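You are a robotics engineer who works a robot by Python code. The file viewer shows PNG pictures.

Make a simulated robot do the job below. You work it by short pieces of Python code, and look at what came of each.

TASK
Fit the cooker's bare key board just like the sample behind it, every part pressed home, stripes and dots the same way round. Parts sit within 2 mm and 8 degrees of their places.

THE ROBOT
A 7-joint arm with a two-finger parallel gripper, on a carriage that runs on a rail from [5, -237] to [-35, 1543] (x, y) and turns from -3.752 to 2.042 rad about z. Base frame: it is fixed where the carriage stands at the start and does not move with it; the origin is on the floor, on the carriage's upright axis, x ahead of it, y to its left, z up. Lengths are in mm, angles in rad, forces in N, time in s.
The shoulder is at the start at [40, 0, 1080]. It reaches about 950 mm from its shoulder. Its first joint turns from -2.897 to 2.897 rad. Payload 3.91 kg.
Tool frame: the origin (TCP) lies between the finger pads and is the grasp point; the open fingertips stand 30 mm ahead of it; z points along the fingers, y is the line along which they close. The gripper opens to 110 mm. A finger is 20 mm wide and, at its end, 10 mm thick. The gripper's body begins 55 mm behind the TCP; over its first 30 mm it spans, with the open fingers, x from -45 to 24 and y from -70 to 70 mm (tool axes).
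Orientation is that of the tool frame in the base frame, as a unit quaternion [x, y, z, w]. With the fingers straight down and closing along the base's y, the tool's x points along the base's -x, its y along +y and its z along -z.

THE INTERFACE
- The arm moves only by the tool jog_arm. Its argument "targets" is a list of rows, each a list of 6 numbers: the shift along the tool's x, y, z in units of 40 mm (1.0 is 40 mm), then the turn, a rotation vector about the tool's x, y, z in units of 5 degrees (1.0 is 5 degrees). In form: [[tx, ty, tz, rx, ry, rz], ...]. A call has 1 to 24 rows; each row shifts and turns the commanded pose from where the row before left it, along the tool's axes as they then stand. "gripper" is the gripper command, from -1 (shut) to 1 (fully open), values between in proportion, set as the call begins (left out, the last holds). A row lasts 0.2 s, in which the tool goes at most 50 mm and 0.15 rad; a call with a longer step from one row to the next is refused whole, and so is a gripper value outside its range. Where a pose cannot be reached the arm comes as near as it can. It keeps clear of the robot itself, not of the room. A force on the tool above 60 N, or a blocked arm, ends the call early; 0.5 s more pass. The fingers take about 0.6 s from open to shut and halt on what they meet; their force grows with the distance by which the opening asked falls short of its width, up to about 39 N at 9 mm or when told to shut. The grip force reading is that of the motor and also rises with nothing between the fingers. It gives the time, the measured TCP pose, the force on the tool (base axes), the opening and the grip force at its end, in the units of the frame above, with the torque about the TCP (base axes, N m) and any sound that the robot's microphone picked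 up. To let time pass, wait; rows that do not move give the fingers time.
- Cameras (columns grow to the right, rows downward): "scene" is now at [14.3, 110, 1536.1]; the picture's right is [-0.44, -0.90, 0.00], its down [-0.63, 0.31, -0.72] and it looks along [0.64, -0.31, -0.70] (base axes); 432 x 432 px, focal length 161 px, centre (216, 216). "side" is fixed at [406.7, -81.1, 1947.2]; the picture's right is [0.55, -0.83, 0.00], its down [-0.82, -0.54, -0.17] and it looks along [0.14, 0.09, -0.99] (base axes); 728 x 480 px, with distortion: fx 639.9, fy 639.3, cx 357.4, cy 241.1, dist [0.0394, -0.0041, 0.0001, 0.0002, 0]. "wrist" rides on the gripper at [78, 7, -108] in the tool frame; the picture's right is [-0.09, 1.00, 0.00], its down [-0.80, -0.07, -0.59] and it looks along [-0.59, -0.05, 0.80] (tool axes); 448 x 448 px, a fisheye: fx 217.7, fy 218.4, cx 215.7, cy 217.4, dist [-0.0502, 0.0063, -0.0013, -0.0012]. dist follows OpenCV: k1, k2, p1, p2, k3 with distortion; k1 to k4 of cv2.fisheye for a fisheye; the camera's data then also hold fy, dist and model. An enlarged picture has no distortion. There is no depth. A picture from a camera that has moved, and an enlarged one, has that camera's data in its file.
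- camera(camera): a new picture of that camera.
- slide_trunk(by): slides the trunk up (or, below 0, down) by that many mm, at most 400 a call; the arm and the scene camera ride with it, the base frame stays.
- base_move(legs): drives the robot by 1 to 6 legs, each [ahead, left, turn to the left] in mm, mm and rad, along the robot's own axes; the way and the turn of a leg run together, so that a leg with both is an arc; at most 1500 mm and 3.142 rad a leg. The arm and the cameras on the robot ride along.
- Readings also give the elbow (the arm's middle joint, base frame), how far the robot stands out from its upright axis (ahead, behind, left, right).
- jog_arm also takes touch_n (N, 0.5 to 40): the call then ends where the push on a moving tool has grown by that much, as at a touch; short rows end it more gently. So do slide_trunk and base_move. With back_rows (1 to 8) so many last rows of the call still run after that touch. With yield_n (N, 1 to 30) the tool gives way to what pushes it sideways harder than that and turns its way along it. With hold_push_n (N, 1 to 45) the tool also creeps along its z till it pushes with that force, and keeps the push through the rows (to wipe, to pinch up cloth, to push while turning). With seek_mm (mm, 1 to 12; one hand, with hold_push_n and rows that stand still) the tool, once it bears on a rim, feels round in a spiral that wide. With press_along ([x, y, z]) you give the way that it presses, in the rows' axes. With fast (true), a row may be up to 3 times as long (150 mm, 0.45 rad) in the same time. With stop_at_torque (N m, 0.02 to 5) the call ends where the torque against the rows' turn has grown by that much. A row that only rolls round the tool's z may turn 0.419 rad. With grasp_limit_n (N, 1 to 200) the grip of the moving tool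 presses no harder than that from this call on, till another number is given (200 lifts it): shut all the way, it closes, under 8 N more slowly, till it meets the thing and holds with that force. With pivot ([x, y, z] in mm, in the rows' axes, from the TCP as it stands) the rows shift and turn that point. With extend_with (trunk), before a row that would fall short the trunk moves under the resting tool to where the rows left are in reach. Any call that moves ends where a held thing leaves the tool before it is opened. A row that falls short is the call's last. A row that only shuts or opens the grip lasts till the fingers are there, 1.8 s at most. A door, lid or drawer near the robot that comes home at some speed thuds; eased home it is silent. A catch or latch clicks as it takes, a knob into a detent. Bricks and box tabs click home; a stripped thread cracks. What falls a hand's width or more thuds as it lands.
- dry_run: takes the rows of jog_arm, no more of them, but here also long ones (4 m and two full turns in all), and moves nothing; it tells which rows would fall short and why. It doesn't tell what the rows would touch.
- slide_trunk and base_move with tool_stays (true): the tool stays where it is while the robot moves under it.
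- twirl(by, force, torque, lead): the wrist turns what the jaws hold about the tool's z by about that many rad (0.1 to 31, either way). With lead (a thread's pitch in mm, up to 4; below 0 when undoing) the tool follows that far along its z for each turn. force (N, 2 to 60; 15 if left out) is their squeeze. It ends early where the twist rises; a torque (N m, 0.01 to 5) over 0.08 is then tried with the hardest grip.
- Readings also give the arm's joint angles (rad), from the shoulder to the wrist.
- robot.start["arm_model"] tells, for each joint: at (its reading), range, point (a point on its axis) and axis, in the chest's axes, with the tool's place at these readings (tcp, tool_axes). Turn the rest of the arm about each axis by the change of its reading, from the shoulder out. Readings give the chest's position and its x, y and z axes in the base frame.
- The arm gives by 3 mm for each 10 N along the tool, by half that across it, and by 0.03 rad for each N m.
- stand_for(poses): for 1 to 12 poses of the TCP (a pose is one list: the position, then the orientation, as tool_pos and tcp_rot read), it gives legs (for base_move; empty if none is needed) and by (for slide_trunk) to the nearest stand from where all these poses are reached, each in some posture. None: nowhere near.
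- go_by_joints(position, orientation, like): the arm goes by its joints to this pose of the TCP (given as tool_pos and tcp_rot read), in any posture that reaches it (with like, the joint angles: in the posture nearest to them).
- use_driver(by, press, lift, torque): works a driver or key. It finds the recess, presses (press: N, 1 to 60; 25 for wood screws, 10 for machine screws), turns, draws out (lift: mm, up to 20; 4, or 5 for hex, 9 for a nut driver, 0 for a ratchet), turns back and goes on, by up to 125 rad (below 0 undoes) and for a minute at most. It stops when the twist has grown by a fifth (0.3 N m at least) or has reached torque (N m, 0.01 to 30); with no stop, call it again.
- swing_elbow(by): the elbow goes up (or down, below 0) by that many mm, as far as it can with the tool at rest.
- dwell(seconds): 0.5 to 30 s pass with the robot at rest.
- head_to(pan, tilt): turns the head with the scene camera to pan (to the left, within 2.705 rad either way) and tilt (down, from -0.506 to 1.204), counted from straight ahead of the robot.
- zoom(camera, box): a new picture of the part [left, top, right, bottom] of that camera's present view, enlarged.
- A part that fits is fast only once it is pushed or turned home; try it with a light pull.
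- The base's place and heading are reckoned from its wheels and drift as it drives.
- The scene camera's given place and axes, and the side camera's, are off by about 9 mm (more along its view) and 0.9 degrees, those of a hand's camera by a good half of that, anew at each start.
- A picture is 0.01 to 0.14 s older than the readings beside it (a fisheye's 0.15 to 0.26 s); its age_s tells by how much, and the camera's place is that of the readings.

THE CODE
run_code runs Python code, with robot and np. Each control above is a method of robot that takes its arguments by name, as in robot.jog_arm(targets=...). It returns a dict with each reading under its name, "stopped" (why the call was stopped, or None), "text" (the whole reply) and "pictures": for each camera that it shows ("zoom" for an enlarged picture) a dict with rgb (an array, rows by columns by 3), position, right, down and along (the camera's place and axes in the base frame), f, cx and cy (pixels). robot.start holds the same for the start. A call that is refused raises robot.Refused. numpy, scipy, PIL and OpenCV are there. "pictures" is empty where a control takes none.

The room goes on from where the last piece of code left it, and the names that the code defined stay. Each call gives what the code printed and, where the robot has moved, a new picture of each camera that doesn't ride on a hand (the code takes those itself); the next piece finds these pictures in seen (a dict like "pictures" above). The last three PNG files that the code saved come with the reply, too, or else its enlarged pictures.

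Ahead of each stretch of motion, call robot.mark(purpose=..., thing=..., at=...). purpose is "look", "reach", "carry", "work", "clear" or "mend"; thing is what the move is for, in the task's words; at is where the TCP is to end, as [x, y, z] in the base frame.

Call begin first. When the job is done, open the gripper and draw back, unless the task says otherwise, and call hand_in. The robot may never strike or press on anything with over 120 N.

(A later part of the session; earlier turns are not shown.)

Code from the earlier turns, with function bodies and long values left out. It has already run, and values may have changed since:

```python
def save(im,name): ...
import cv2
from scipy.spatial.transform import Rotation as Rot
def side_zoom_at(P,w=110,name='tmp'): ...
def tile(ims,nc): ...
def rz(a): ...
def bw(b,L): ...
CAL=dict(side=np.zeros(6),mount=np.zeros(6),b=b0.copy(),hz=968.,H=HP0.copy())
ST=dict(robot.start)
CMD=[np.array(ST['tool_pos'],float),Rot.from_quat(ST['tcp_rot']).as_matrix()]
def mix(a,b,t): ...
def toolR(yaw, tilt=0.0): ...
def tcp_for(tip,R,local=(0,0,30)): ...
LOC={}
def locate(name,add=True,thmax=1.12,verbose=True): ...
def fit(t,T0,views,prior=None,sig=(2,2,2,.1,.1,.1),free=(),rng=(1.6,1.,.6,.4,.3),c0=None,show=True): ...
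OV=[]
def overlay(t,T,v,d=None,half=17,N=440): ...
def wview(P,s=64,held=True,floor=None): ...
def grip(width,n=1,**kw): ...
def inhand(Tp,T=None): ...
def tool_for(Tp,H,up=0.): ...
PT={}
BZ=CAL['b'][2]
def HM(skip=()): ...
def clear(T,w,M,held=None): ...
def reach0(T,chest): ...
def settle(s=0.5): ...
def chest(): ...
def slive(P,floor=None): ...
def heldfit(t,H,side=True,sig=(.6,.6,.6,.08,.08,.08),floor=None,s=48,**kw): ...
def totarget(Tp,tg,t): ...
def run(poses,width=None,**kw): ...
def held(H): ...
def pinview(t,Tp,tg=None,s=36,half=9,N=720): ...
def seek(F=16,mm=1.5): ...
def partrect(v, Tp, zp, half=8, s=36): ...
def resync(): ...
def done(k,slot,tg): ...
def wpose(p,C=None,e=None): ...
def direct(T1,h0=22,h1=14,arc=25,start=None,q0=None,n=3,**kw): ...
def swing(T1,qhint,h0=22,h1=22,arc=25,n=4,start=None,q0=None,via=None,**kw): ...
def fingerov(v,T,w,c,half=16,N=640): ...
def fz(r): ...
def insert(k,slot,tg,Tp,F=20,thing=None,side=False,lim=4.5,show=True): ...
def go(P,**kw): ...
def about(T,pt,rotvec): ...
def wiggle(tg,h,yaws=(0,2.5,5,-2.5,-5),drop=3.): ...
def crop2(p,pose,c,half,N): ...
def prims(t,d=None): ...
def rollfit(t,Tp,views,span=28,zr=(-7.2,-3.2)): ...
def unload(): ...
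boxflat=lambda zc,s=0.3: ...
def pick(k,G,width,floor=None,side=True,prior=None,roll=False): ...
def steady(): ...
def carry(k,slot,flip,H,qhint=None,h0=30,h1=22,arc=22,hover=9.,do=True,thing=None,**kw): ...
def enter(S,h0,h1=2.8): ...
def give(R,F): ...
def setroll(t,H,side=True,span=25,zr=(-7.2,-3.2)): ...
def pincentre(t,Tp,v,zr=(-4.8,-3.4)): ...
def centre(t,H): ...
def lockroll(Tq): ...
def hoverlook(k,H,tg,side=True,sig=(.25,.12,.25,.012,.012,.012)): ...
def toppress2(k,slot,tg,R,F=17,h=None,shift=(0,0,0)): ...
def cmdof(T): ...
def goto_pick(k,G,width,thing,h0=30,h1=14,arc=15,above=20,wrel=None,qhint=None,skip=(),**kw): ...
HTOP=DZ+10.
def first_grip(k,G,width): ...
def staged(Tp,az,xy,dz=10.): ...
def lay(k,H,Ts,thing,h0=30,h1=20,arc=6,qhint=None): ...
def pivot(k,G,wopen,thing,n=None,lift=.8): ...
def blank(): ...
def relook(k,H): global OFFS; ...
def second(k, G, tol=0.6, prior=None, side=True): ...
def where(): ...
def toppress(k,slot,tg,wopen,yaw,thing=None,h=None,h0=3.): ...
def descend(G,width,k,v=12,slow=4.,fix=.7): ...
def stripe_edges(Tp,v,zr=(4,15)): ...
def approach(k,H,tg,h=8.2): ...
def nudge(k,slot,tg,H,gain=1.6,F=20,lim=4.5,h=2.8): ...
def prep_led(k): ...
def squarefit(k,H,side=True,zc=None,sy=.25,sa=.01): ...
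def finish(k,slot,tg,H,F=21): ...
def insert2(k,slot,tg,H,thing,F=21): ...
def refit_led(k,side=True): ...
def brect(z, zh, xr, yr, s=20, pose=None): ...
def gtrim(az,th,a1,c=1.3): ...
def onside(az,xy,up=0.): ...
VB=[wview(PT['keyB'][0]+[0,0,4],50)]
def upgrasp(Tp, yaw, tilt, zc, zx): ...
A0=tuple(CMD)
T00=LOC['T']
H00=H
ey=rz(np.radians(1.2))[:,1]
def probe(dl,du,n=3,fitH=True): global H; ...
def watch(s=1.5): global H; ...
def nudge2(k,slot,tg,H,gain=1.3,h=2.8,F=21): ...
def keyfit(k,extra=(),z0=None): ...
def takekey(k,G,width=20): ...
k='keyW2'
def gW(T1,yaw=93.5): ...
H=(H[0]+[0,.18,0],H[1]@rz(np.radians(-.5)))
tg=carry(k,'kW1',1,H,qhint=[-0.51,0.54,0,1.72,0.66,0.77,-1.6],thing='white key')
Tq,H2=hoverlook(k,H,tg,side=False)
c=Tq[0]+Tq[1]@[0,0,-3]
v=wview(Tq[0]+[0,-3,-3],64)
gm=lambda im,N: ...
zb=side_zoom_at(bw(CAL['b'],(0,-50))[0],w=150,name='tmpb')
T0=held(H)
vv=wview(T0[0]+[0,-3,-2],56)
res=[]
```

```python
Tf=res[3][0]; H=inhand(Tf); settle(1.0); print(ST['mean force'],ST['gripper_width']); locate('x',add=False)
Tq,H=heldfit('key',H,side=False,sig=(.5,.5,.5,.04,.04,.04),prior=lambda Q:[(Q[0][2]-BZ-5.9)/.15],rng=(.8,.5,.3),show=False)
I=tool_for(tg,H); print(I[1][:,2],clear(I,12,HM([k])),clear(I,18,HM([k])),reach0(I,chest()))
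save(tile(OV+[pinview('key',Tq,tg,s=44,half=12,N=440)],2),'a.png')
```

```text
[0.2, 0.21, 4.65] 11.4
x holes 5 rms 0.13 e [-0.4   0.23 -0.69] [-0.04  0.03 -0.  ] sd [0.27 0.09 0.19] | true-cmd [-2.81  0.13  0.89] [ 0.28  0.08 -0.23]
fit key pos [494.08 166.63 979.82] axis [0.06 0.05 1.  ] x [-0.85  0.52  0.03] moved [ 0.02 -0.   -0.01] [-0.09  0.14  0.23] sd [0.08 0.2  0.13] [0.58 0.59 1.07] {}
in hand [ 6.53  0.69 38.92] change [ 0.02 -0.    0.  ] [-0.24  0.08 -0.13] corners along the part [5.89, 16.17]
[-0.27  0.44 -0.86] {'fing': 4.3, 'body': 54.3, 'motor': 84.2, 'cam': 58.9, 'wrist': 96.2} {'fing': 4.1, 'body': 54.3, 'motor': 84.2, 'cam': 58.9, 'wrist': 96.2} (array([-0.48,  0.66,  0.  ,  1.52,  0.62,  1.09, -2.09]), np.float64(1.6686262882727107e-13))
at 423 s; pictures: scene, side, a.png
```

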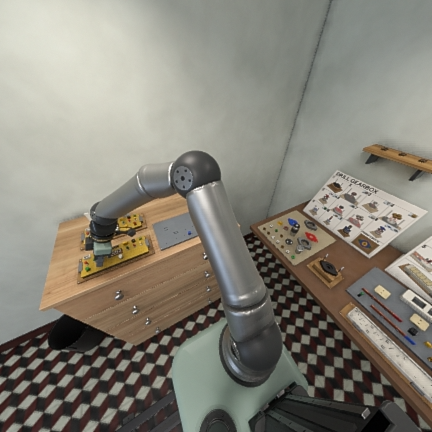

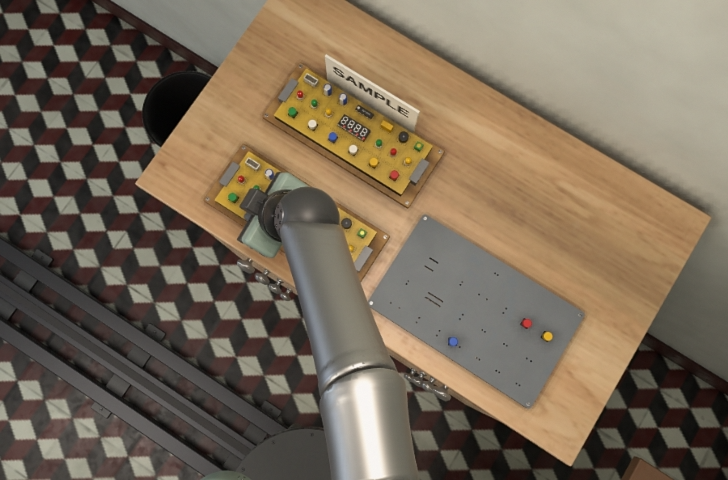

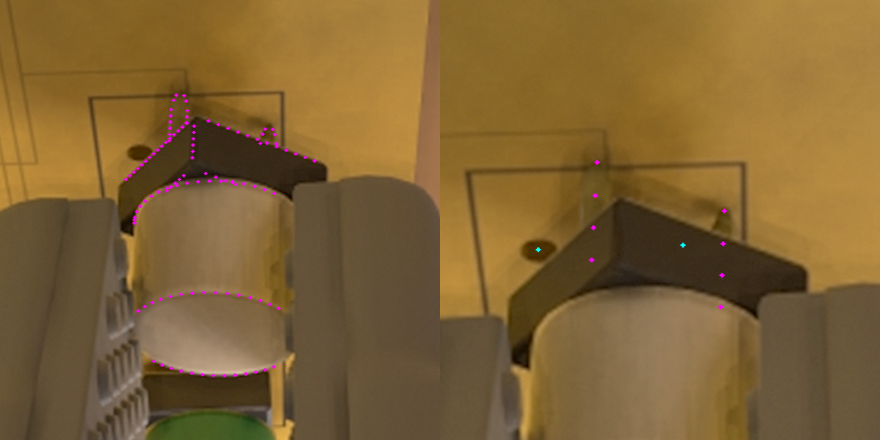

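```python
robot.mark(purpose='mend',thing='white key, turned in the fingers',at=list(map(float,I[0])))
Ta=held(H); Tb=(tg[0]+[0,0,9.0],tg[1]); Ta=(Ta[0]+[0,0,3.2],Ta[1]); off=np.array([2.7,-.1,.6])
P=[(CMD[0]+[0,0,2.5],CMD[1])]
for u in np.linspace(0,1,8):
    t=.4*u+.6*(3*u*u-2*u**3); Tm=tool_for(mix(Ta,Tb,t),H); P.append((Tm[0]+off,Tm[1]))
go(P,skip=[k],held=('key',H)); settle()
locate('x',add=False); T0=held(H); totarget(T0,tg,'key')
Tq,H2=heldfit('key',H,side=False,sig=(.25,.25,.25,.03,.03,.04),rng=(.8,.5,.3),show=False); totarget(Tq,tg,'key')
c=Tq[0]+Tq[1]@[0,0,-3]; rollfit('key',Tq,[wview(c,60)],span=12,zr=(-7,-5))
save(tile([overlay('key',Tq,wview(Tq[0]+[0,0,3],52),half=15,N=700),pinview('key',Tq,tg,s=44,half=11,N=700)],2),'a.png')
```

```text
rows 12 clear {'fing': (11.6, 0.0), 'body': (63.9, 8.7), 'motor': (92.4, 7.0), 'cam': (58.9, 5.3), 'wrist': (97.0, 5.3), 'part': (0.7, 0.0)}
t 425.4 d_cmd [-1.3 -0.9 -0.8] F [0.2, -0.2, 0.4] w 11.4 q [ 0.08  0.84  0.9   1.51 -0.09  0.99 -1.59]  mean force: [-0.09, -0.26, -0.14]
x holes 6 rms 0.05 e [-1.32  0.24 -0.68] [-0.08  0.04  0.03] sd [0.25 0.13 0.2 ] | true-cmd [-2.74 -0.78 -0.58] [-0.07  0.14 -0.31]
tips to target [[0.08, 0.92, -9.01], [0.08, 0.87, -9.03]] turn [ 0.07 -0.14  0.31]
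fit key pos [496.5  170.49 982.91] axis [0.   0.01 1.  ] x [-1.   -0.02  0.  ] moved [ 0.03 -0.02 -0.03] [-0.55 -0.11  0.46] sd [0.12 0.19 0.14] [0.75 0.54 1.03] {}
in hand [ 6.62  0.71 38.9 ] change [ 0.09  0.02 -0.02] [-0.46  0.48 -0.29] corners along the part [5.86, 16.28]
tips to target [[0.03, 1.02, -8.99], [0.03, 1.05, -9.0]] turn [ 0.63 -0.03 -0.15]
roll ['best -0.5 (-1.0..-0.5) ncc 0.85'] joint -0.5
at 426 s; pictures: scene, side, a.png
```

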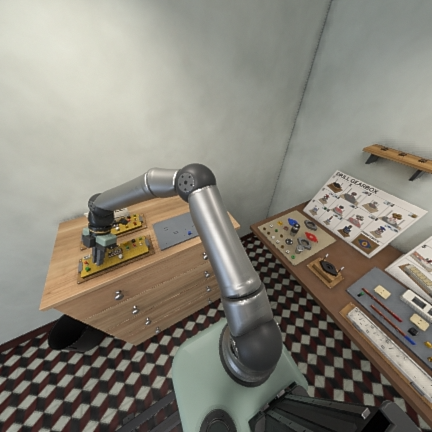

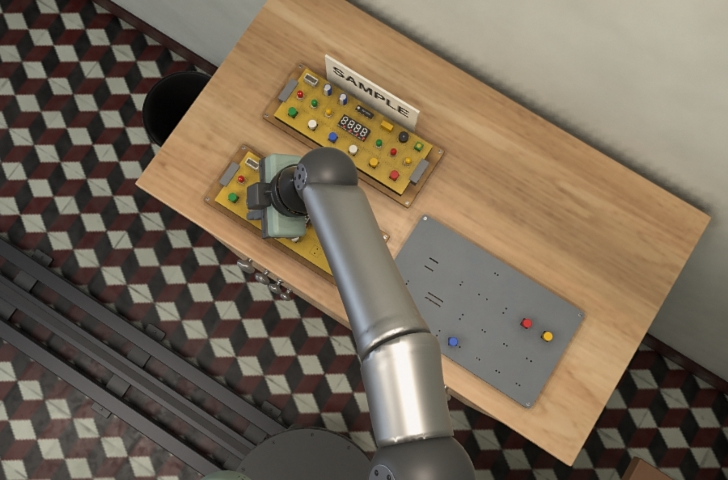

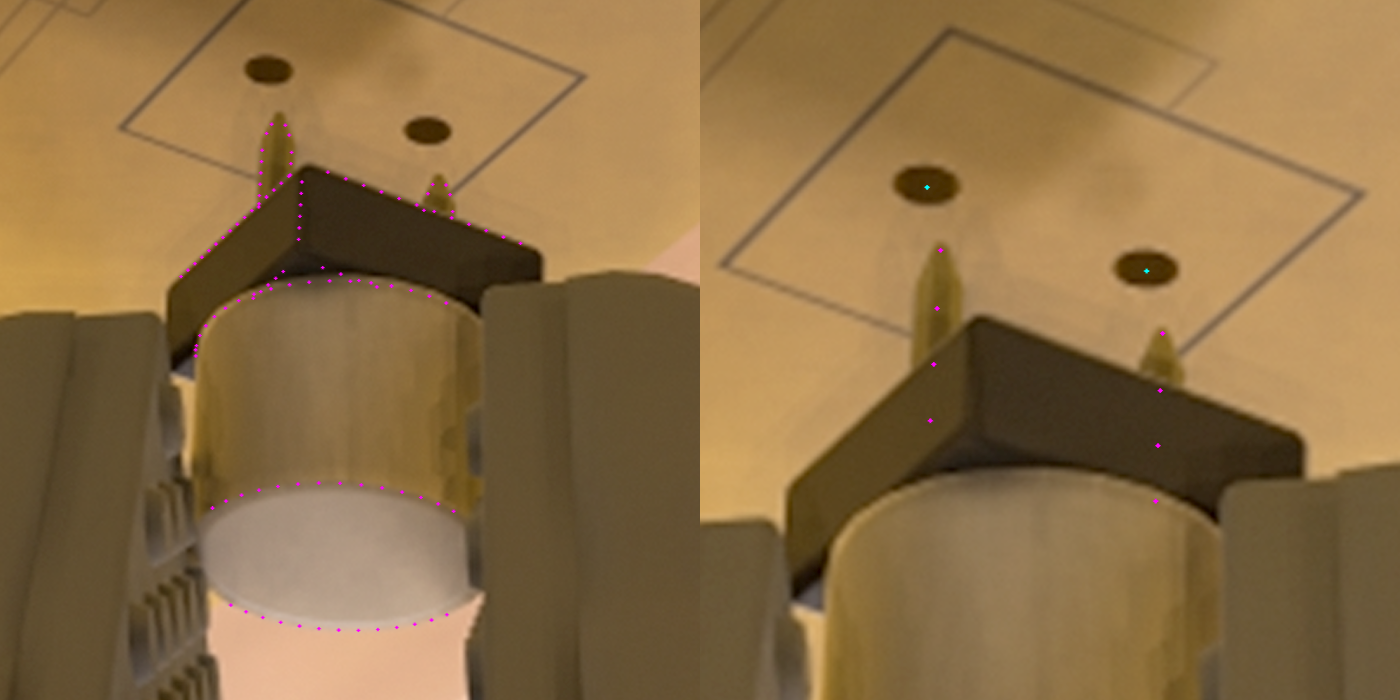

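```python
H=H2; Tp=approach(k,H,tg); ok=insert2(k,'kW1',tg,H,'white key'); print(ok)
```

```text
t 426.8 d_cmd [-1.7 -0.6 -1.1] F [-0.1, -0.1, -0.5] w 11.4 q [ 0.09  0.84  0.9   1.52 -0.09  0.98 -1.59]  mean force: [0.1, 0.15, 0.01]
x holes 6 rms 0.08 e [-0.94  0.27  0.59] [ 0.01  0.01 -0.02] sd [0.24 0.12 0.2 ] | true-cmd [-2.47 -0.65 -0.69] [-0.06  0.02 -0.23]
tips to target [[-0.34, -0.13, -8.09], [-0.34, -0.12, -8.07]] turn [-0.01  0.13 -0.08]
t 428.3 d_cmd [-2.4 -0.9  1. ] F [0.0, -0.3, 3.9] w 11.4 q [ 0.09  0.84  0.9   1.52 -0.09  0.97 -1.6 ]  mean force: [-0.07, -0.03, 4.62]
x holes 5 rms 0.17 e [-0.74 -0.59 -0.3 ] [ 0.11 -0.01 -0.1 ] sd [0.26 0.15 0.2 ] | true-cmd [-3.09 -0.36  1.6 ] [ 0.04 -0.12 -0.09]
tips to target [[0.55, -0.36, -5.1], [0.55, -0.34, -5.09]] turn [-0.11  0.13 -0.14]
t 429.4 d_cmd [-0.6 -0.6  6.1] F [1.2, -2.9, 17.0] w 11.4 q [ 0.09  0.86  0.9   1.52 -0.09  0.96 -1.6 ]  heard: snap
t 430.3 d_cmd [-1.2  0.8 -2.4] F [-1.2, -2.3, -1.7] w 11.4 q [ 0.08  0.85  0.9   1.52 -0.09  0.97 -1.6 ]  mean force: [-1.43, -2.15, -1.6]
x holes 4 rms 0.06 e [-0.25 -0.68 -0.57] [0.05 0.03 0.1 ] sd [0.27 0.27 0.26] | true-cmd [-3.05  0.01 -2.1 ] [-0.25  0.02  0.2 ]
tips to target [[0.59, -0.34, -0.08], [0.58, -0.28, -0.08]] turn [ 0.19 -0.   -0.42]
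True
at 430 s; pictures: scene, side, a.png
```

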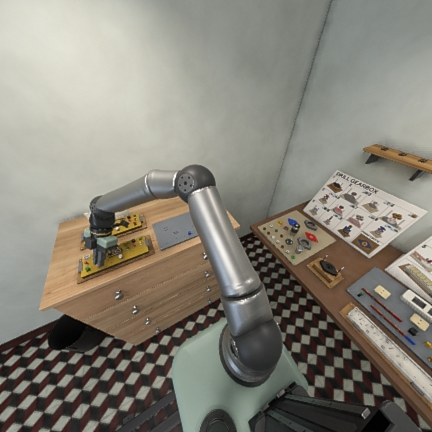

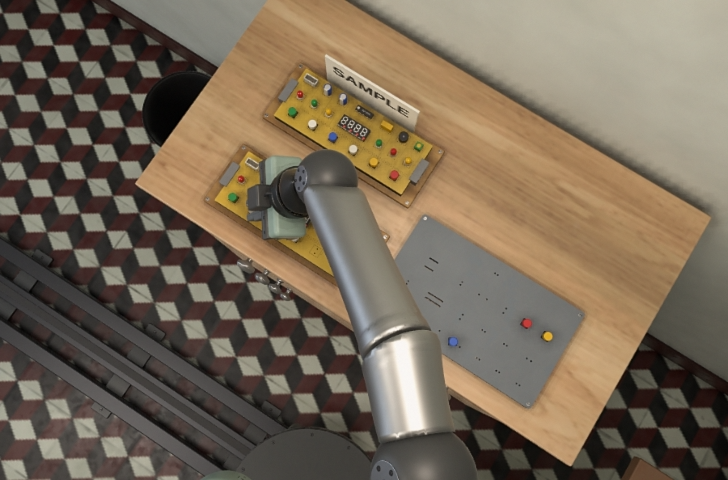

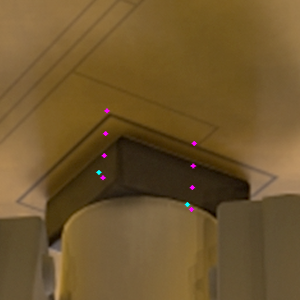

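```python
unload(); k='keyB'; PT[k]=(PT[k][0],rz(np.radians(-59.)))
G=upgrasp(PT[k],31,15,0.9,3.0); print(clear(G,20,HM([k])),reach0(G,chest()))
T=goto_pick(k,G,20,'blue key standing on the holder',skip=['keyW2'],wrel=17,h0=28,arc=10)
T1=keyfit(k,extra=VB); print(np.degrees(np.arctan2(T1[1][1,0],T1[1][0,0])))
```

```text
{'fing': 1.5, 'body': 79.7, 'motor': 95.3, 'cam': 164.7, 'wrist': 125.1} (array([ 0.05,  0.28,  0.  ,  2.14,  0.3 ,  0.52, -0.84]), np.float64(2.459195422384276e-13))
direct 17 err 0.0 max step [0.06 0.07 0.06 0.08 0.04 0.05 0.1 ] end [ 0.45  0.27  0.44  2.11  0.05  0.56 -0.61]
t 431.6 d_cmd [-3.1  0.  -1.4] F [0.0, -0.4, -0.7] w 17.1 q [ 0.11  0.8   0.91  1.53 -0.07  0.99 -1.56]  
rows 18 clear {'fing': (19.0, 13.0), 'body': (87.5, 0.0), 'motor': (101.5, 14.7), 'cam': (81.1, 0.0), 'wrist': (114.0, 0.0)}
t 435.3 d_cmd [-2.8  1.2 -0.2] F [-0.5, 0.7, 0.3] w 20.4 q [ 0.45  0.27  0.45  2.13  0.05  0.56 -0.61]  mean force: [0.18, -0.38, -0.13]
x holes 22 rms 0.20 e [-1.59  0.76  0.15] [-0.05 -0.05  0.06] sd [0.07 0.04 0.08] | true-cmd [-4.26  0.37 -0.25] [-0.05  0.11 -0.03]
fit key pos [ 501.44 -191.66  960.85] axis [-0.01  0.    1.  ] x [ 0.51 -0.86  0.01] moved [-0.05  0.08 -0.12] [-0.14 -0.31 -0.69] sd [0.03 0.03 0.05] [0.33 0.33 0.61] {}
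-59.686522572220476
at 436 s; pictures: scene, side, fit.png
```

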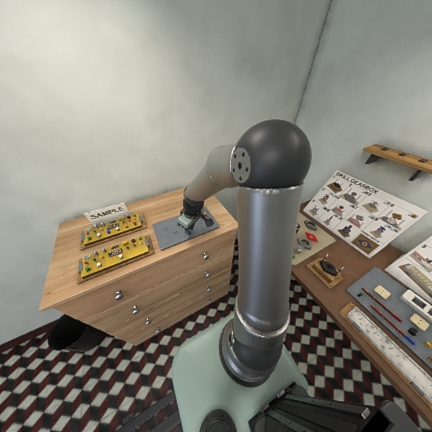

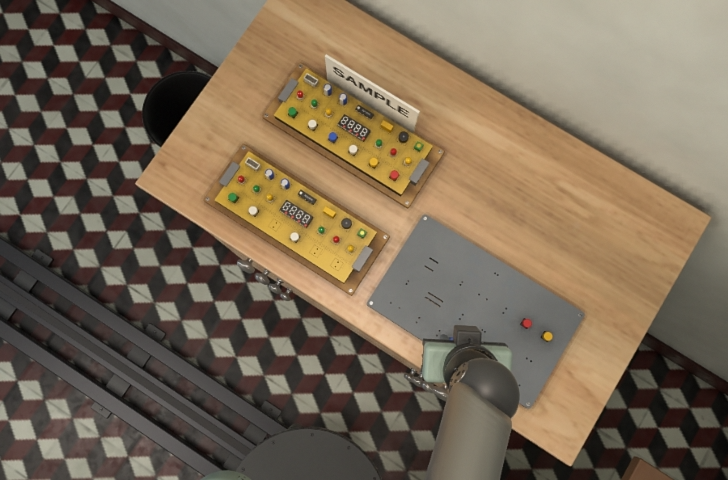

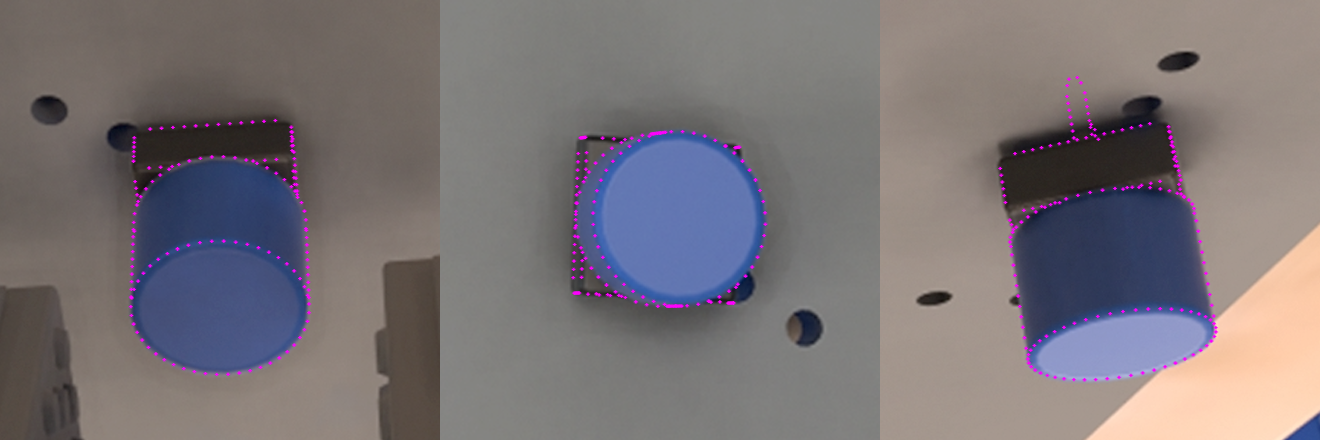

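```python
PT[k]=(T1[0],rz(np.radians(-59.3))); T1=PT[k]; G=upgrasp(T1,30.7,15,0.9,3.0); H=takekey(k,G); print(ST['ft_force'],ST['torque'])
A0=tuple(CMD); T00=LOC['T']; H00=H
def kwatch(zc=None):
    global H
    T=locate('x',add=False); print('hand moved',T[0]-T00[0],'mean',ST.get('mean force'),'now',ST['ft_force'],ST['torque'],ST['gripper_width']); T0=held(H); v=wview(T0[0]+[0,0,5],52)
    e=T00[1][:,0]*[1,1,0]; e/=np.linalg.norm(e)
    Tq=fit('key',T0,[v],sig=(2,2,2,.05,.05,.05),show=False,prior=lambda Q:[((Q[0]+Q[1]@[0,0,-3]-T1[0])@e)/.15],rng=(2.2,1.4,1,.6,.4,.3)); H=inhand(Tq); print('part moved',Tq[0]-T1[0],'in hand',H[0]-H00[0])
    save(overlay('key',Tq,v,half=16,N=600),'a.png')
robot.mark(purpose='work',thing='draw the blue key out of the holder',at=list(map(float,A0[0]+[0,0,12])))
r=run([(A0[0]+[0,0,z],A0[1]) for z in(1.2,2.4,3.6,4.,4.,4.,4.)]); kwatch()
```

```text
clear at grasp {'fing': 1.4, 'body': 79.6, 'motor': 95.2, 'cam': 164.6, 'wrist': 124.9}
t 437.9 d_cmd [-2.1  0.4 -2.2] F [0.0, 0.9, 0.4] w 20.4 q [ 0.43  0.31  0.43  2.14  0.02  0.49 -0.59] STOP stopped in row 6: the force on the tool changed by as much as was asked; the commanded pose now lies on the row's line, as far along as the tool got stopped in row 6: the force on the tool changed by as much as was asked; the commanded pose now lies on the row's line, as far along as the tool got
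x holes 20 rms 0.13 e [0.05 1.23 0.16] [-0.15  0.03 -0.05] sd [0.05 0.04 0.07] | true-cmd [-4.1   0.16  0.7 ] [-0.21 -0.04 -0.14]
off plan [-1.02 -0.23 -1.31]
Traceback (most recent call last):
  File "code202", line 1, in <module>
    PT[k]=(T1[0],rz(np.radians(-59.3))); T1=PT[k]; G=upgrasp(T1,30.7,15,0.9,3.0); H=takekey(k,G); print(ST['ft_force'],ST['torque'])
                                                                                    ~~~~~~~^^^^^
  File "code187", line 2, in takekey
    T1=PT[k]; r=descend(G,width,k,fix=.6); assert not r['stopped']
                                                  ^^^^^^^^^^^^^^^^
AssertionError
at 438 s; pictures: scene, side, 2095_zoom.png, 2096_zoom.png, 2097_zoom.png
```

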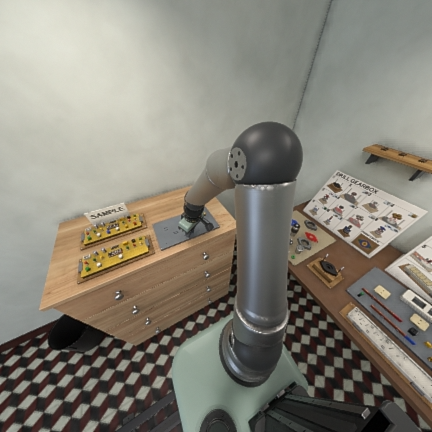

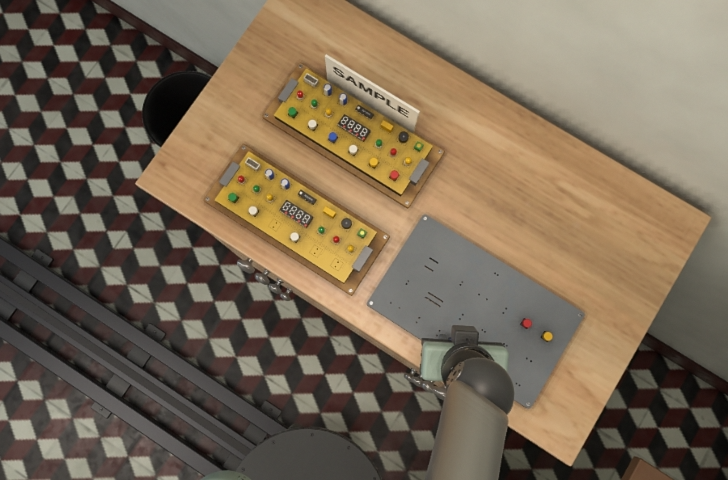

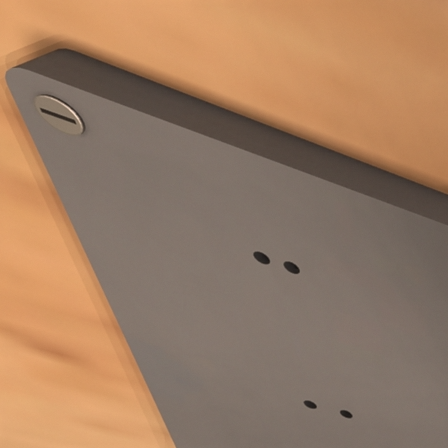

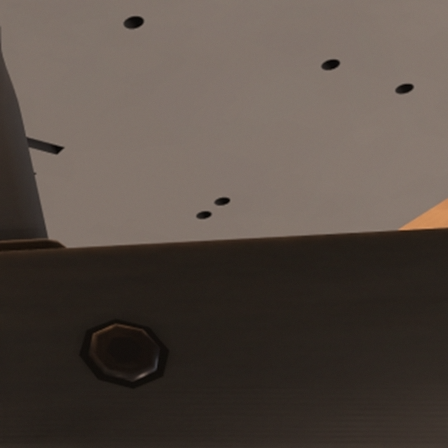

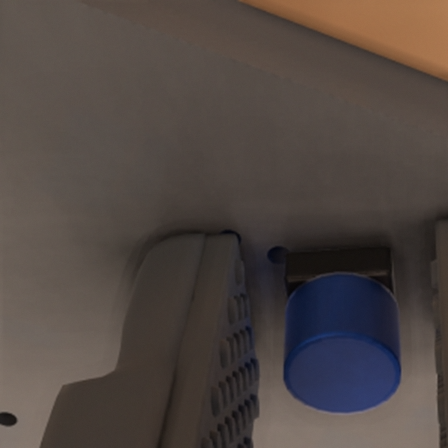

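```python
d=G[0]-LOC['T'][0]; run([(CMD[0]+d*[1,1,.85],CMD[1])]*2)
grip(0,n=3); T=locate('x',add=False); print('vs plan',T[0]-G[0],ST['ft_force'],ST['torque']); H=inhand(T1)
Tq,H=heldfit('key',H,side=False,show=False,prior=lambda Q:[(Q[0][2]-T1[0][2])/.12],sig=(.5,.5,.5,.012,.012,.02),rng=(.8,.5,.3))
A0=tuple(CMD); T00=LOC['T']; H00=H
def kwatch(zc=None):
    global H
    T=locate('x',add=False); print('hand moved',T[0]-T00[0],'mean',ST.get('mean force'),'now',ST['ft_force'],ST['torque'],ST['gripper_width']); T0=held(H); v=wview(T0[0]+[0,0,5],52)
    e=T00[1][:,0]*[1,1,0]; e/=np.linalg.norm(e)
    Tq=fit('key',T0,[v],sig=(2,2,2,.05,.05,.05),show=False,prior=lambda Q:[((Q[0]+Q[1]@[0,0,-3]-T1[0])@e)/.15],rng=(2.2,1.4,1,.6,.4,.3)); H=inhand(Tq); print('part moved',Tq[0]-T1[0],'in hand',H[0]-H00[0])
    save(overlay('key',Tq,v,half=16,N=600),'a.png')
robot.mark(purpose='work',thing='draw the blue key out of the holder',at=list(map(float,A0[0]+[0,0,12])))
r=run([(A0[0]+[0,0,z],A0[1]) for z in(1.2,2.4,3.6,4.,4.,4.,4.)]); kwatch()
```

```text
t 438.9 d_cmd [-2.3  0.7  0.1] F [0.7, 0.2, 0.3] w 20.4 q [ 0.43  0.31  0.43  2.14  0.02  0.5  -0.59]  
t 439.9 d_cmd [-2.4  0.7 -0.2] F [0.2, 3.4, -0.5] w 11.8 q [ 0.43  0.31  0.43  2.14  0.03  0.5  -0.59]  mean force: [-0.15, 0.6, 0.35]
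x holes 21 rms 0.21 e [-1.77  0.7  -0.06] [-0.14 -0.02 -0.03] sd [0.05 0.04 0.07] | true-cmd [-3.79  0.42  0.39] [-0.06  0.03 -0.2 ]
vs plan [ 0.31  0.26 -0.51] [0.2, 3.4, -0.5] [0.29, 0.03, 0.03]
fit key pos [ 501.53 -191.79  960.84] axis [0. 0. 1.] x [ 0.51 -0.86  0.  ] moved [ 0.11 -0.11 -0.  ] [-0.14  0.09  0.12] sd [0.16 0.18 0.11] [0.61 0.56 1.02] {}
in hand [ 2.93 -0.19 32.3 ] change [-0.02 -0.16  0.01] [ 0.04  0.14 -0.13] corners along the part [0.37, 5.61]
t 441.4 d_cmd [-3.   1.9 -1.1] F [-0.7, -1.6, -2.9] w 11.7 q [ 0.42  0.3   0.43  2.14  0.02  0.5  -0.58]  mean force: [0.18, -0.75, -2.29]
x holes 17 rms 0.18 e [-0.93 -1.58 -0.61] [0.42 0.3  0.05] sd [0.06 0.06 0.07] | true-cmd [-3.82  0.5  -1.25] [-0.03  0.32 -0.15]
hand moved [-0.03  0.08  2.36] mean [0.18, -0.75, -2.29] now [-0.7, -1.6, -2.9] [-0.12, -0.04, -0.06] 11.7
fit key pos [ 501.51 -191.7   960.  ] axis [ 0.03 -0.01  1.  ] x [ 0.52 -0.86 -0.02] moved [ 0.29 -0.06 -3.18] [0.47 1.06 0.25] sd [0.22 0.2  0.29] [1.34 1.2  1.83] {}
part moved [ 0.07 -0.03 -0.84] in hand [ 0.68 -0.09  3.11]
at 441 s; pictures: scene, side, a.png
```

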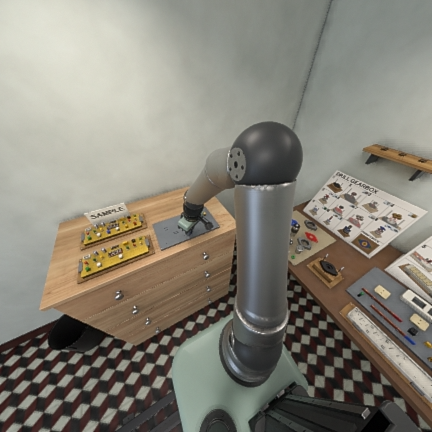

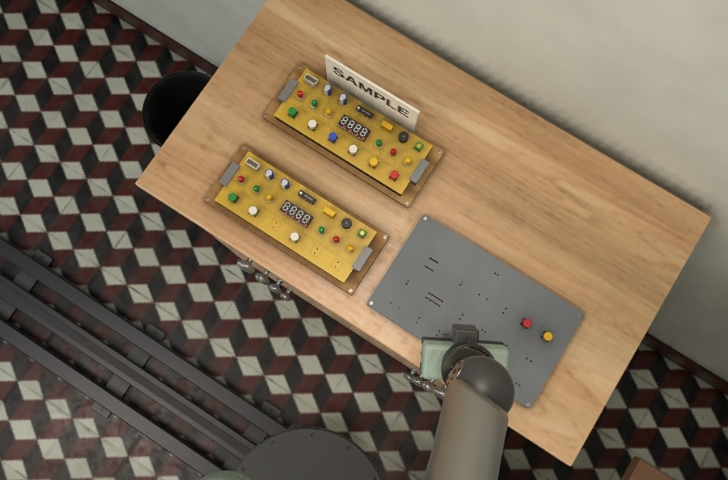

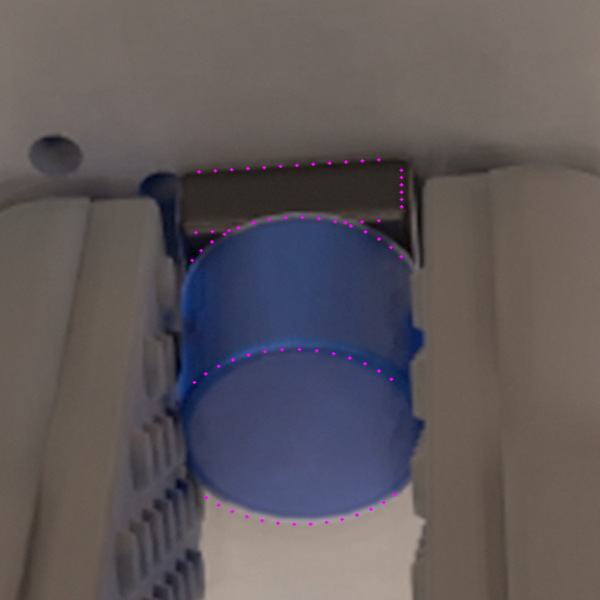

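```python
u=np.array([np.cos(np.radians(-59.3)),np.sin(np.radians(-59.3)),0]); ax=np.cross([0,0,1.],u); K0=(np.r_[T1[0][:2],HTOP-.1],T1[1]); piv=K0[0]+u*5.8
OFF0=A0[0]-T00[0]+[0,0,.1]; RO=A0[1]@T00[1].T
def lever(phi,lead,tilt,zc,shift=np.zeros(3)):
    # hand for the key tipped by phi; lower fingertip corner zc up the key, the key's cap in the middle of the pads
    R=toolR(30.7,tilt); x=R[:,0]; xh=x*[1,1,0]/np.linalg.norm(x[:2]); corner=K0[0]+xh*(8.5+(15-tilt)*.05)+[0,0,zc]; p=corner-R@[10,0,30]
    Rr=Rot.from_rotvec(ax*np.radians(phi)).as_matrix(); return piv+Rr@(p-piv)+u*lead+shift,Rr@R
M=HM([k]); print(lever(0,0,15,3.5)[0]-LOC['T'][0])
for a_ in [(0,0,15,3.5),(6,2,11,4.),(12,4,8,4.4),(20,5,5,5.2),(30,5,5,7.2)]: print(a_,clear(lever(a_[0],0,*a_[2:]),12,M),reach0(lever(*a_),chest())[0])
def lgo(a,b,n,hold=3):
    P=[lever(*(np.array(a)+(np.array(b)-np.array(a))*t)) for t in np.linspace(0,1,n+1)[1:]]; P=[(p+OFF0,RO@R) for p,R in P]
    return run(P+[P[-1]]*hold)
def lwatch(phi):
    global H
    T=locate('x',add=False); print('mean',ST.get('mean force'),'now',ST['ft_force'],ST['torque'],ST['gripper_width'],'corner',min((T[0]+T[1]@[sx*10,sy*16,30])[2] for sx in(1,-1) for sy in(1,-1))-HTOP)
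    Rr=Rot.from_rotvec(ax*np.radians(phi)).as_matrix(); T0=(piv+Rr@(K0[0]-piv),Rr@K0[1]); v=wview(T0[0]+[0,0,5],52)
    Tq=fit('key',T0,[v],sig=(2,2,.6,.12,.12,.08),show=False,rng=(2.2,1.4,1,.6,.4,.3)); H=inhand(Tq); print('part moved',Tq[0]-K0[0],'tilt',np.degrees(np.arccos(Tq[1][2,2])),'in hand',H[0])
    save(np.hstack([overlay('key',Tq,v,half=16,N=600),gm(v['p']['rgb'],(600,600))]),'a.png'); return Tq
robot.mark(purpose='mend',thing='rock the blue key out of the holder',at=list(map(float,lever(30,0,5,7.2)[0])))
r=lgo((0,0,15,4.2),(12,4,9,4.4),10,hold=5); Tq=lwatch(9)
```

```text
[-0.85 -0.68  0.21]
(0, 0, 15, 3.5) {'fing': 3.4, 'body': 81.7, 'motor': 97.2, 'cam': 166.7, 'wrist': 128.5} [ 0.05  0.28  0.    2.14  0.29  0.52 -0.83]
(6, 2, 11, 4.0) {'fing': 2.8, 'body': 78.6, 'motor': 93.7, 'cam': 170.4, 'wrist': 124.6} [ 0.08  0.33  0.    2.05  0.31  0.69 -0.84]
(12, 4, 8, 4.4) {'fing': 2.1, 'body': 73.7, 'motor': 89.1, 'cam': 128.0, 'wrist': 122.0} [ 0.12  0.39  0.    1.96  0.34  0.84 -0.87]
(20, 5, 5, 5.2) {'fing': 1.3, 'body': 65.3, 'motor': 81.7, 'cam': 125.5, 'wrist': 114.2} [ 0.16  0.46  0.    1.86  0.38  1.01 -0.91]
(30, 5, 5, 7.2) {'fing': 1.1, 'body': 52.3, 'motor': 72.6, 'cam': 113.1, 'wrist': 100.2} [ 0.21  0.54  0.    1.78  0.48  1.18 -0.99]
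t 444.5 d_cmd [-7.   2.4  2.3] F [-11.7, 2.4, 7.9] w 11.3 q [ 0.51  0.41  0.47  1.98  0.11  0.79 -0.68]  mean force: [-11.03, 4.85, 7.45]
x holes 18 rms 0.22 e [-0.31  0.22 -0.18] [-0.35  0.07  0.  ] sd [0.11 0.04 0.09] | true-cmd [-8.22  1.44  3.21] [-0.4   0.38  0.24]
mean [-11.03, 4.85, 7.45] now [-11.7, 2.4, 7.9] [-0.35, 0.23, 0.15] 11.3 corner 5.064885577095538
fit key pos [ 501.65 -193.07  961.01] axis [-0.01 -0.14  0.99] x [ 0.5  -0.86 -0.12] moved [-0.42 -1.39 -0.19] [ 0.33 -4.79 -1.2 ] sd [0.31 0.28 0.51] [1.61 1.1  1.86] {}
part moved [ 0.21 -1.4   0.71] tilt 8.115135490499812 in hand [-0.58 -0.98 39.39]
at 445 s; pictures: scene, side, a.png
```

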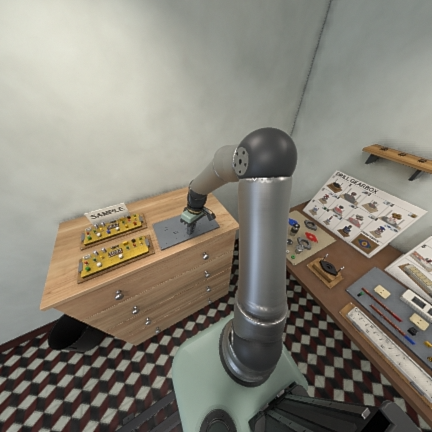

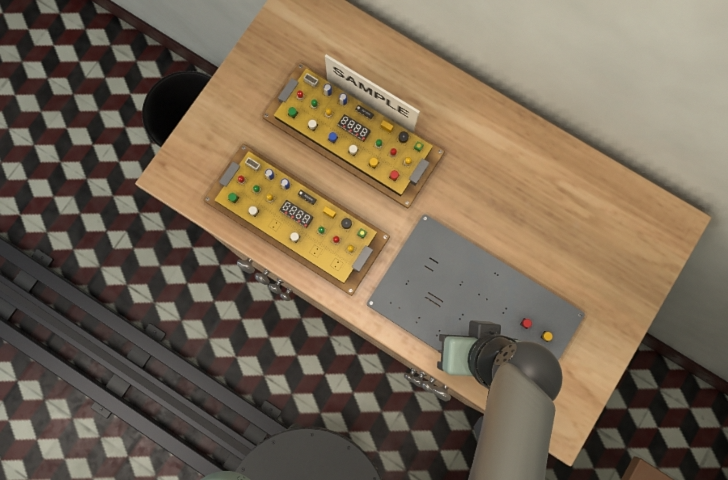

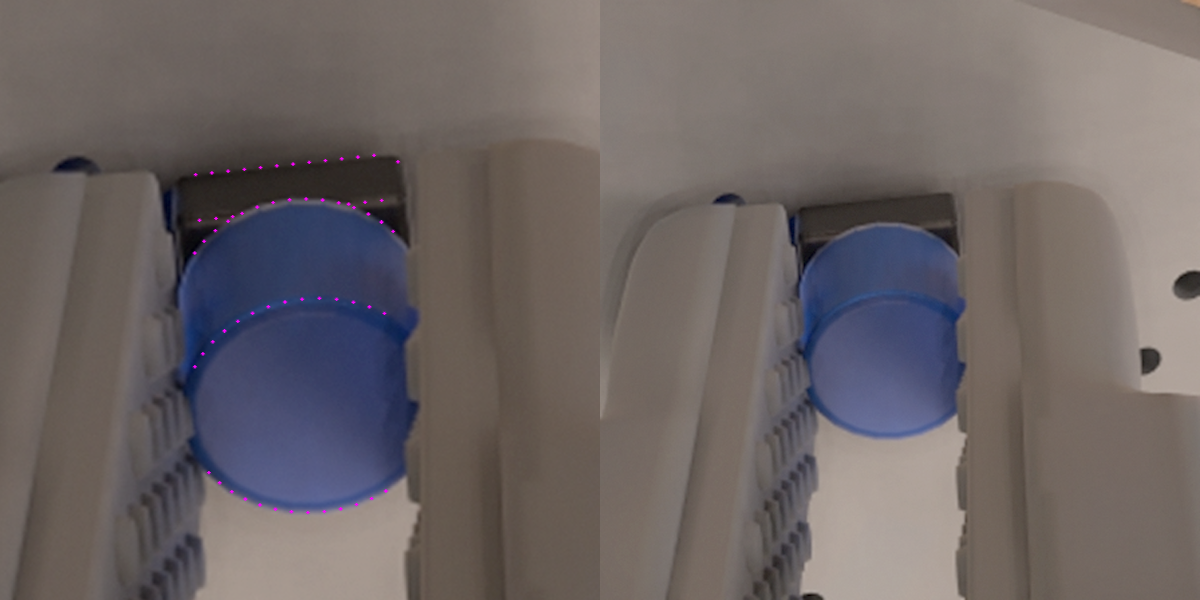

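```python
ex=rz(np.radians(1.2))[:,0]; T=LOC['T']; OFF0=np.array([3.2,-.4,-.3])
def hand_on(K,zk=5.6,dx=0.):
    a=K[1][:,2]; phi=np.arctan2(-(a@ey),a[2]); R=Rot.from_rotvec(ex*phi).as_matrix()@toolR(1.2,0); return tcp_for(K[0]+a*zk+ex*dx,R),R
G=hand_on(Tq,6.0); print(clear(G,21,HM([k])),reach0(G,chest()))
robot.mark(purpose='mend',thing='blue key, new grip',at=list(map(float,G[0])))
B=(T[0]+OFF0,RO@T[1]); Gc=(G[0]+OFF0,RO@G[1])
run([mix(tuple(CMD),B,.6),B]); 
P=[B]+[(lambda m,t:(m[0]+[0,0,1.2*np.sin(np.pi*t)],m[1]))(mix(B,Gc,t),t) for t in (.08,.25,.5,.75,.92,1)]
go(P,width=21,skip=[k]); settle(); T=locate('x',add=False); print(ST['mean force'],ST['ft_force'],'off plan',T[0]-G[0])
v=wview(Tq[0]+[0,0,5],52); Tq=fit('key',Tq,[v],sig=(.3,1.5,.6,.12,.03,.05),show=False,rng=(1.4,1,.6,.4,.3)); print('tilt',np.degrees(np.arccos(Tq[1][2,2])),inhand(Tq)[0]); save(overlay('key',Tq,v,half=16,N=600),'a.png')
```

```text
{'fing': 3.7, 'body': 82.6, 'motor': 89.5, 'cam': 192.3, 'wrist': 129.2} (array([ 0.06,  0.38,  0.  ,  1.96,  0.19,  0.82, -0.21]), np.float64(4.565962917363886e-13))
t 445.1 d_cmd [-2.5  1.  -0.1] F [3.6, 9.4, -1.4] w 11.3 q [ 0.51  0.4   0.46  1.98  0.11  0.79 -0.68]  
rows 10 clear {'fing': (3.4, 6.7), 'body': (76.2, 0.0), 'motor': (89.2, 6.7), 'cam': (130.0, 0.0), 'wrist': (124.5, 0.0)}
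t 448.4 d_cmd [-3.3  0.   0.9] F [-0.7, 0.1, 0.2] w 21.3 q [ 0.3   0.39  0.29  1.97  0.04  0.81 -0.08]  mean force: [0.16, -0.08, -0.17]
x holes 13 rms 0.17 e [-0.    0.9   0.75] [-0.11 -0.07  0.02] sd [0.12 0.08 0.09] | true-cmd [-4.45  0.34  0.88] [-0.36 -0.   -0.19]
[0.34, -0.21, -0.72] [0.0, 0.0, -0.1] off plan [-1.25 -0.06  0.58]
fit key pos [ 501.51 -192.89  960.14] axis [-0.02  0.01  1.  ] x [ 0.49 -0.87  0.02] moved [-0.23  1.2  -0.8 ] [-8.51 -0.81 -0.25] sd [0.19 0.05 0.37] [0.49 0.6  0.98] {}
tilt 1.222344947008181 [-1.15  0.21 37.46]
at 449 s; pictures: scene, side, a.png
```

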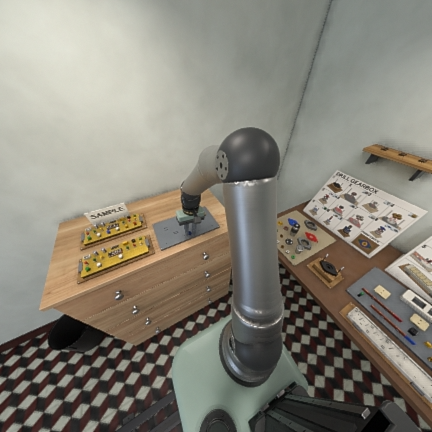

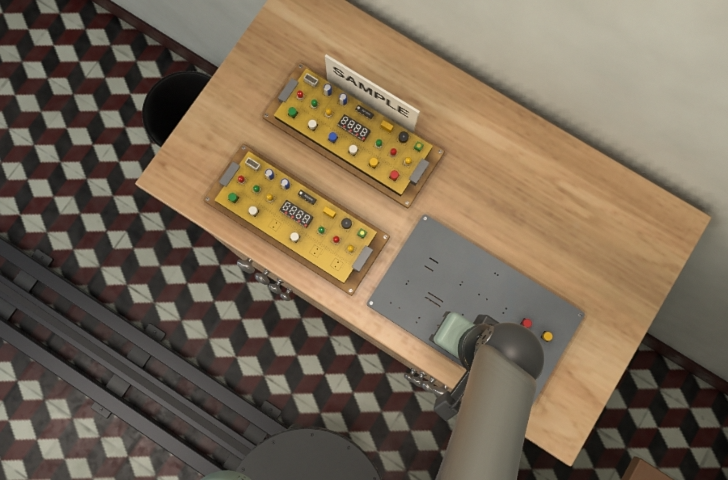

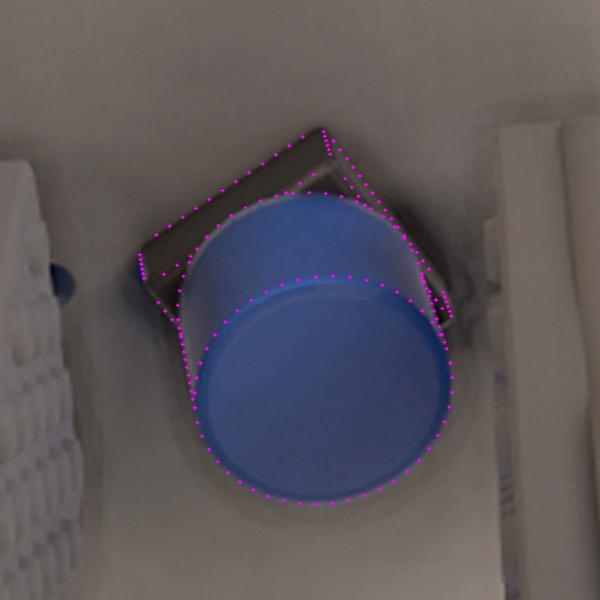

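```python
K0=(np.r_[Tq[0][:2],HTOP-.1],rz(np.radians(-60.))); piv=K0[0]-ey*7.8; OFF0=CMD[0]-T[0]+[-.3,0,.3]; RO=CMD[1]@T[1].T
def lever(phi,lead,zk,dx=0.):
    R=toolR(1.2,0); p=tcp_for(K0[0]+[0,0,zk]+ex*dx,R); Rr=Rot.from_rotvec(ex*np.radians(phi)).as_matrix(); return piv+Rr@(p-piv)-ey*lead,Rr@R
ax=ex
for a_ in [(6,0,5.3),(18,0,5.),(26,0,5.3),(32,0,6.3)]: print(a_,clear(lever(*a_),11,HM([k])),reach0(lever(*a_),chest())[0])
g_=lever(5,0,5.4); g_=(g_[0]+OFF0,RO@g_[1]); run([mix(tuple(CMD),g_,.6),g_,g_]); grip(0,n=1)
r=lgo((5,0,5.4),(19,4,4.2),10,hold=4); Tq=lwatch(15)
```

```text
(6, 0, 5.3) {'fing': 4.4, 'body': 84.5, 'motor': 90.4, 'cam': 192.9, 'wrist': 130.8} [ 0.04  0.37  0.    1.97  0.14  0.81 -0.16]
(18, 0, 5.0) {'fing': 2.3, 'body': 70.0, 'motor': 81.5, 'cam': 185.5, 'wrist': 117.5} [ 0.15  0.4   0.    1.96  0.41  0.88 -0.44]
(26, 0, 5.3) {'fing': 1.3, 'body': 59.1, 'motor': 74.1, 'cam': 178.0, 'wrist': 106.1} [ 0.21  0.43  0.    1.94  0.55  0.96 -0.6 ]
(32, 0, 6.3) {'fing': 1.2, 'body': 50.8, 'motor': 68.1, 'cam': 171.5, 'wrist': 96.9} [ 0.26  0.46  0.    1.93  0.64  1.02 -0.7 ]
t 449.6 d_cmd [-2.2  0.7  0.3] F [-0.5, -0.6, 0.5] w 21.3 q [ 0.26  0.38  0.27  1.97 -0.01  0.8  -0.02]  
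t 450.2 d_cmd [-2.3  1.2  0.6] F [-1.2, -2.0, -0.1] w 11.9 q [ 0.26  0.38  0.27  1.97 -0.01  0.81 -0.02]  mean force: [0.04, 1.0, 0.5]
t 453.1 d_cmd [-4.6  4.3  2.7] F [-1.3, 6.3, 5.6] w 11.4 q [ 0.46  0.43  0.37  1.95  0.24  0.86 -0.31]  mean force: [-0.87, 7.66, 6.07]
x holes 15 rms 0.16 e [-1.72  1.34  0.1 ] [-0.04 -0.02  0.  ] sd [0.14 0.05 0.09] | true-cmd [-4.35  3.31  3.04] [-0.15  0.11  0.18]
mean [-0.87, 7.66, 6.07] now [-1.3, 6.3, 5.6] [0.05, 0.05, 0.06] 11.4 corner 3.6266566629591352
fit key pos [ 501.33 -193.81  962.13] axis [-0.01 -0.26  0.96] x [ 0.49 -0.84 -0.23] moved [-0.28 -0.69 -0.2 ] [ 0.27 -0.58 -0.59] sd [0.28 0.16 0.51] [1.   0.75 1.46] {}
part moved [-0.19 -0.92  1.83] tilt 15.275794058764038 in hand [-0.07 -0.67 37.37]
at 453 s; pictures: scene, side, a.png
```

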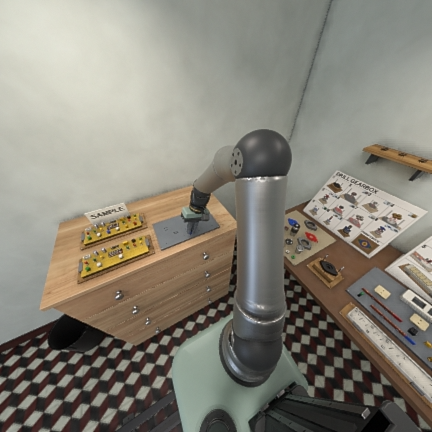

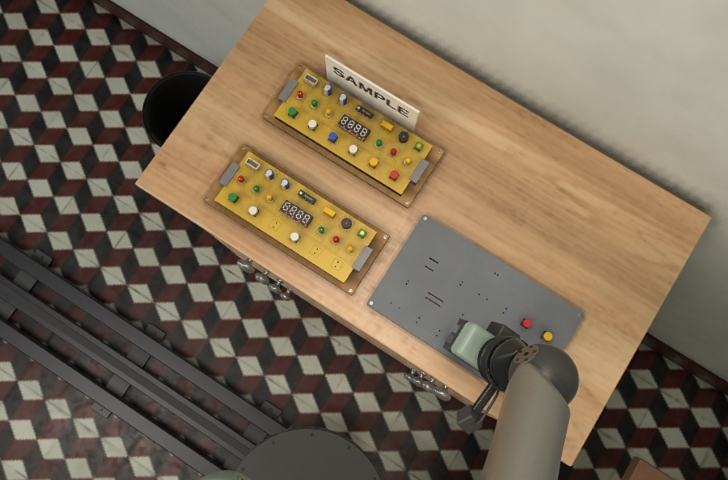

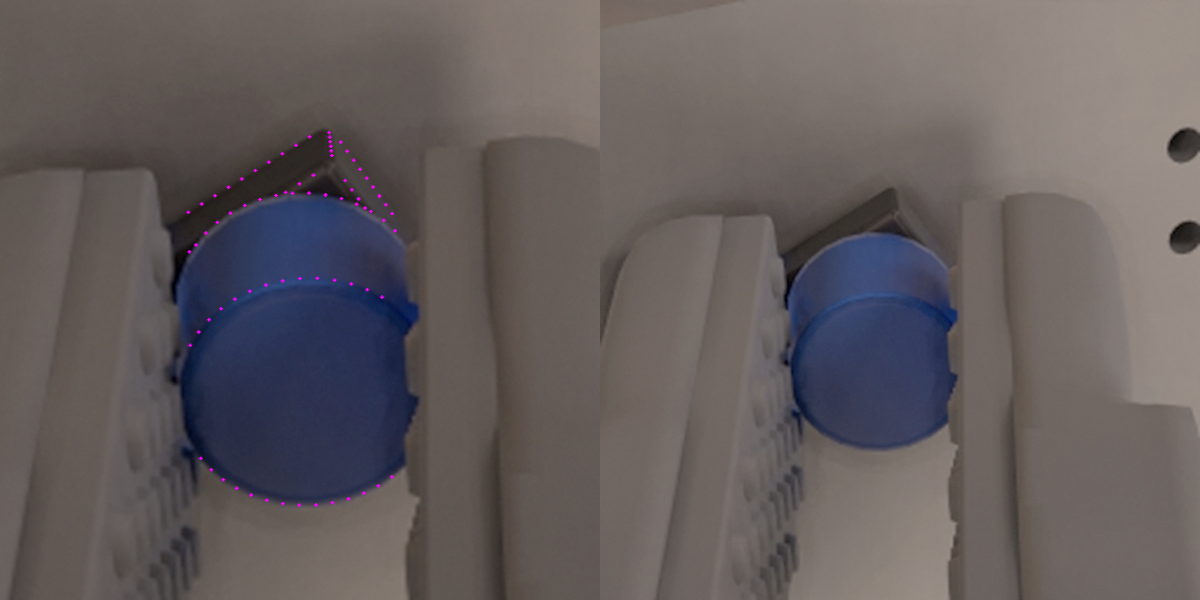

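```python
r=lgo((19,4,4.2),(33,4.5,5.2),10,hold=4); Tq=lwatch(29)
```

```text
t 456.0 d_cmd [-2.9  2.2  1.9] F [-0.9, 6.9, 5.8] w 11.0 q [ 0.64  0.51  0.45  1.92  0.44  0.95 -0.54]  mean force: [-0.92, 7.34, 6.91]
x holes 14 rms 0.15 e [-0.7   1.26 -0.35] [0.04 0.   0.02] sd [0.17 0.03 0.11] | true-cmd [-4.35  2.14  2.62] [ 0.24 -0.15 -0.03]
mean [-0.92, 7.34, 6.91] now [-0.9, 6.9, 5.8] [0.26, 0.04, 0.03] 11.0 corner 1.8420797443894799
fit key pos [ 501.72 -194.93  964.26] axis [-0.   -0.55  0.83] x [ 0.41 -0.76 -0.5 ] moved [ 0.12 -1.53 -0.11] [ 4.52  2.45 -5.25] sd [0.29 0.29 0.48] [0.97 0.85 1.39] {}
part moved [ 0.21 -2.04  3.96] tilt 33.540606496771524 in hand [-0.31 -0.08 38.2 ]
at 456 s; pictures: scene, side, a.png
```

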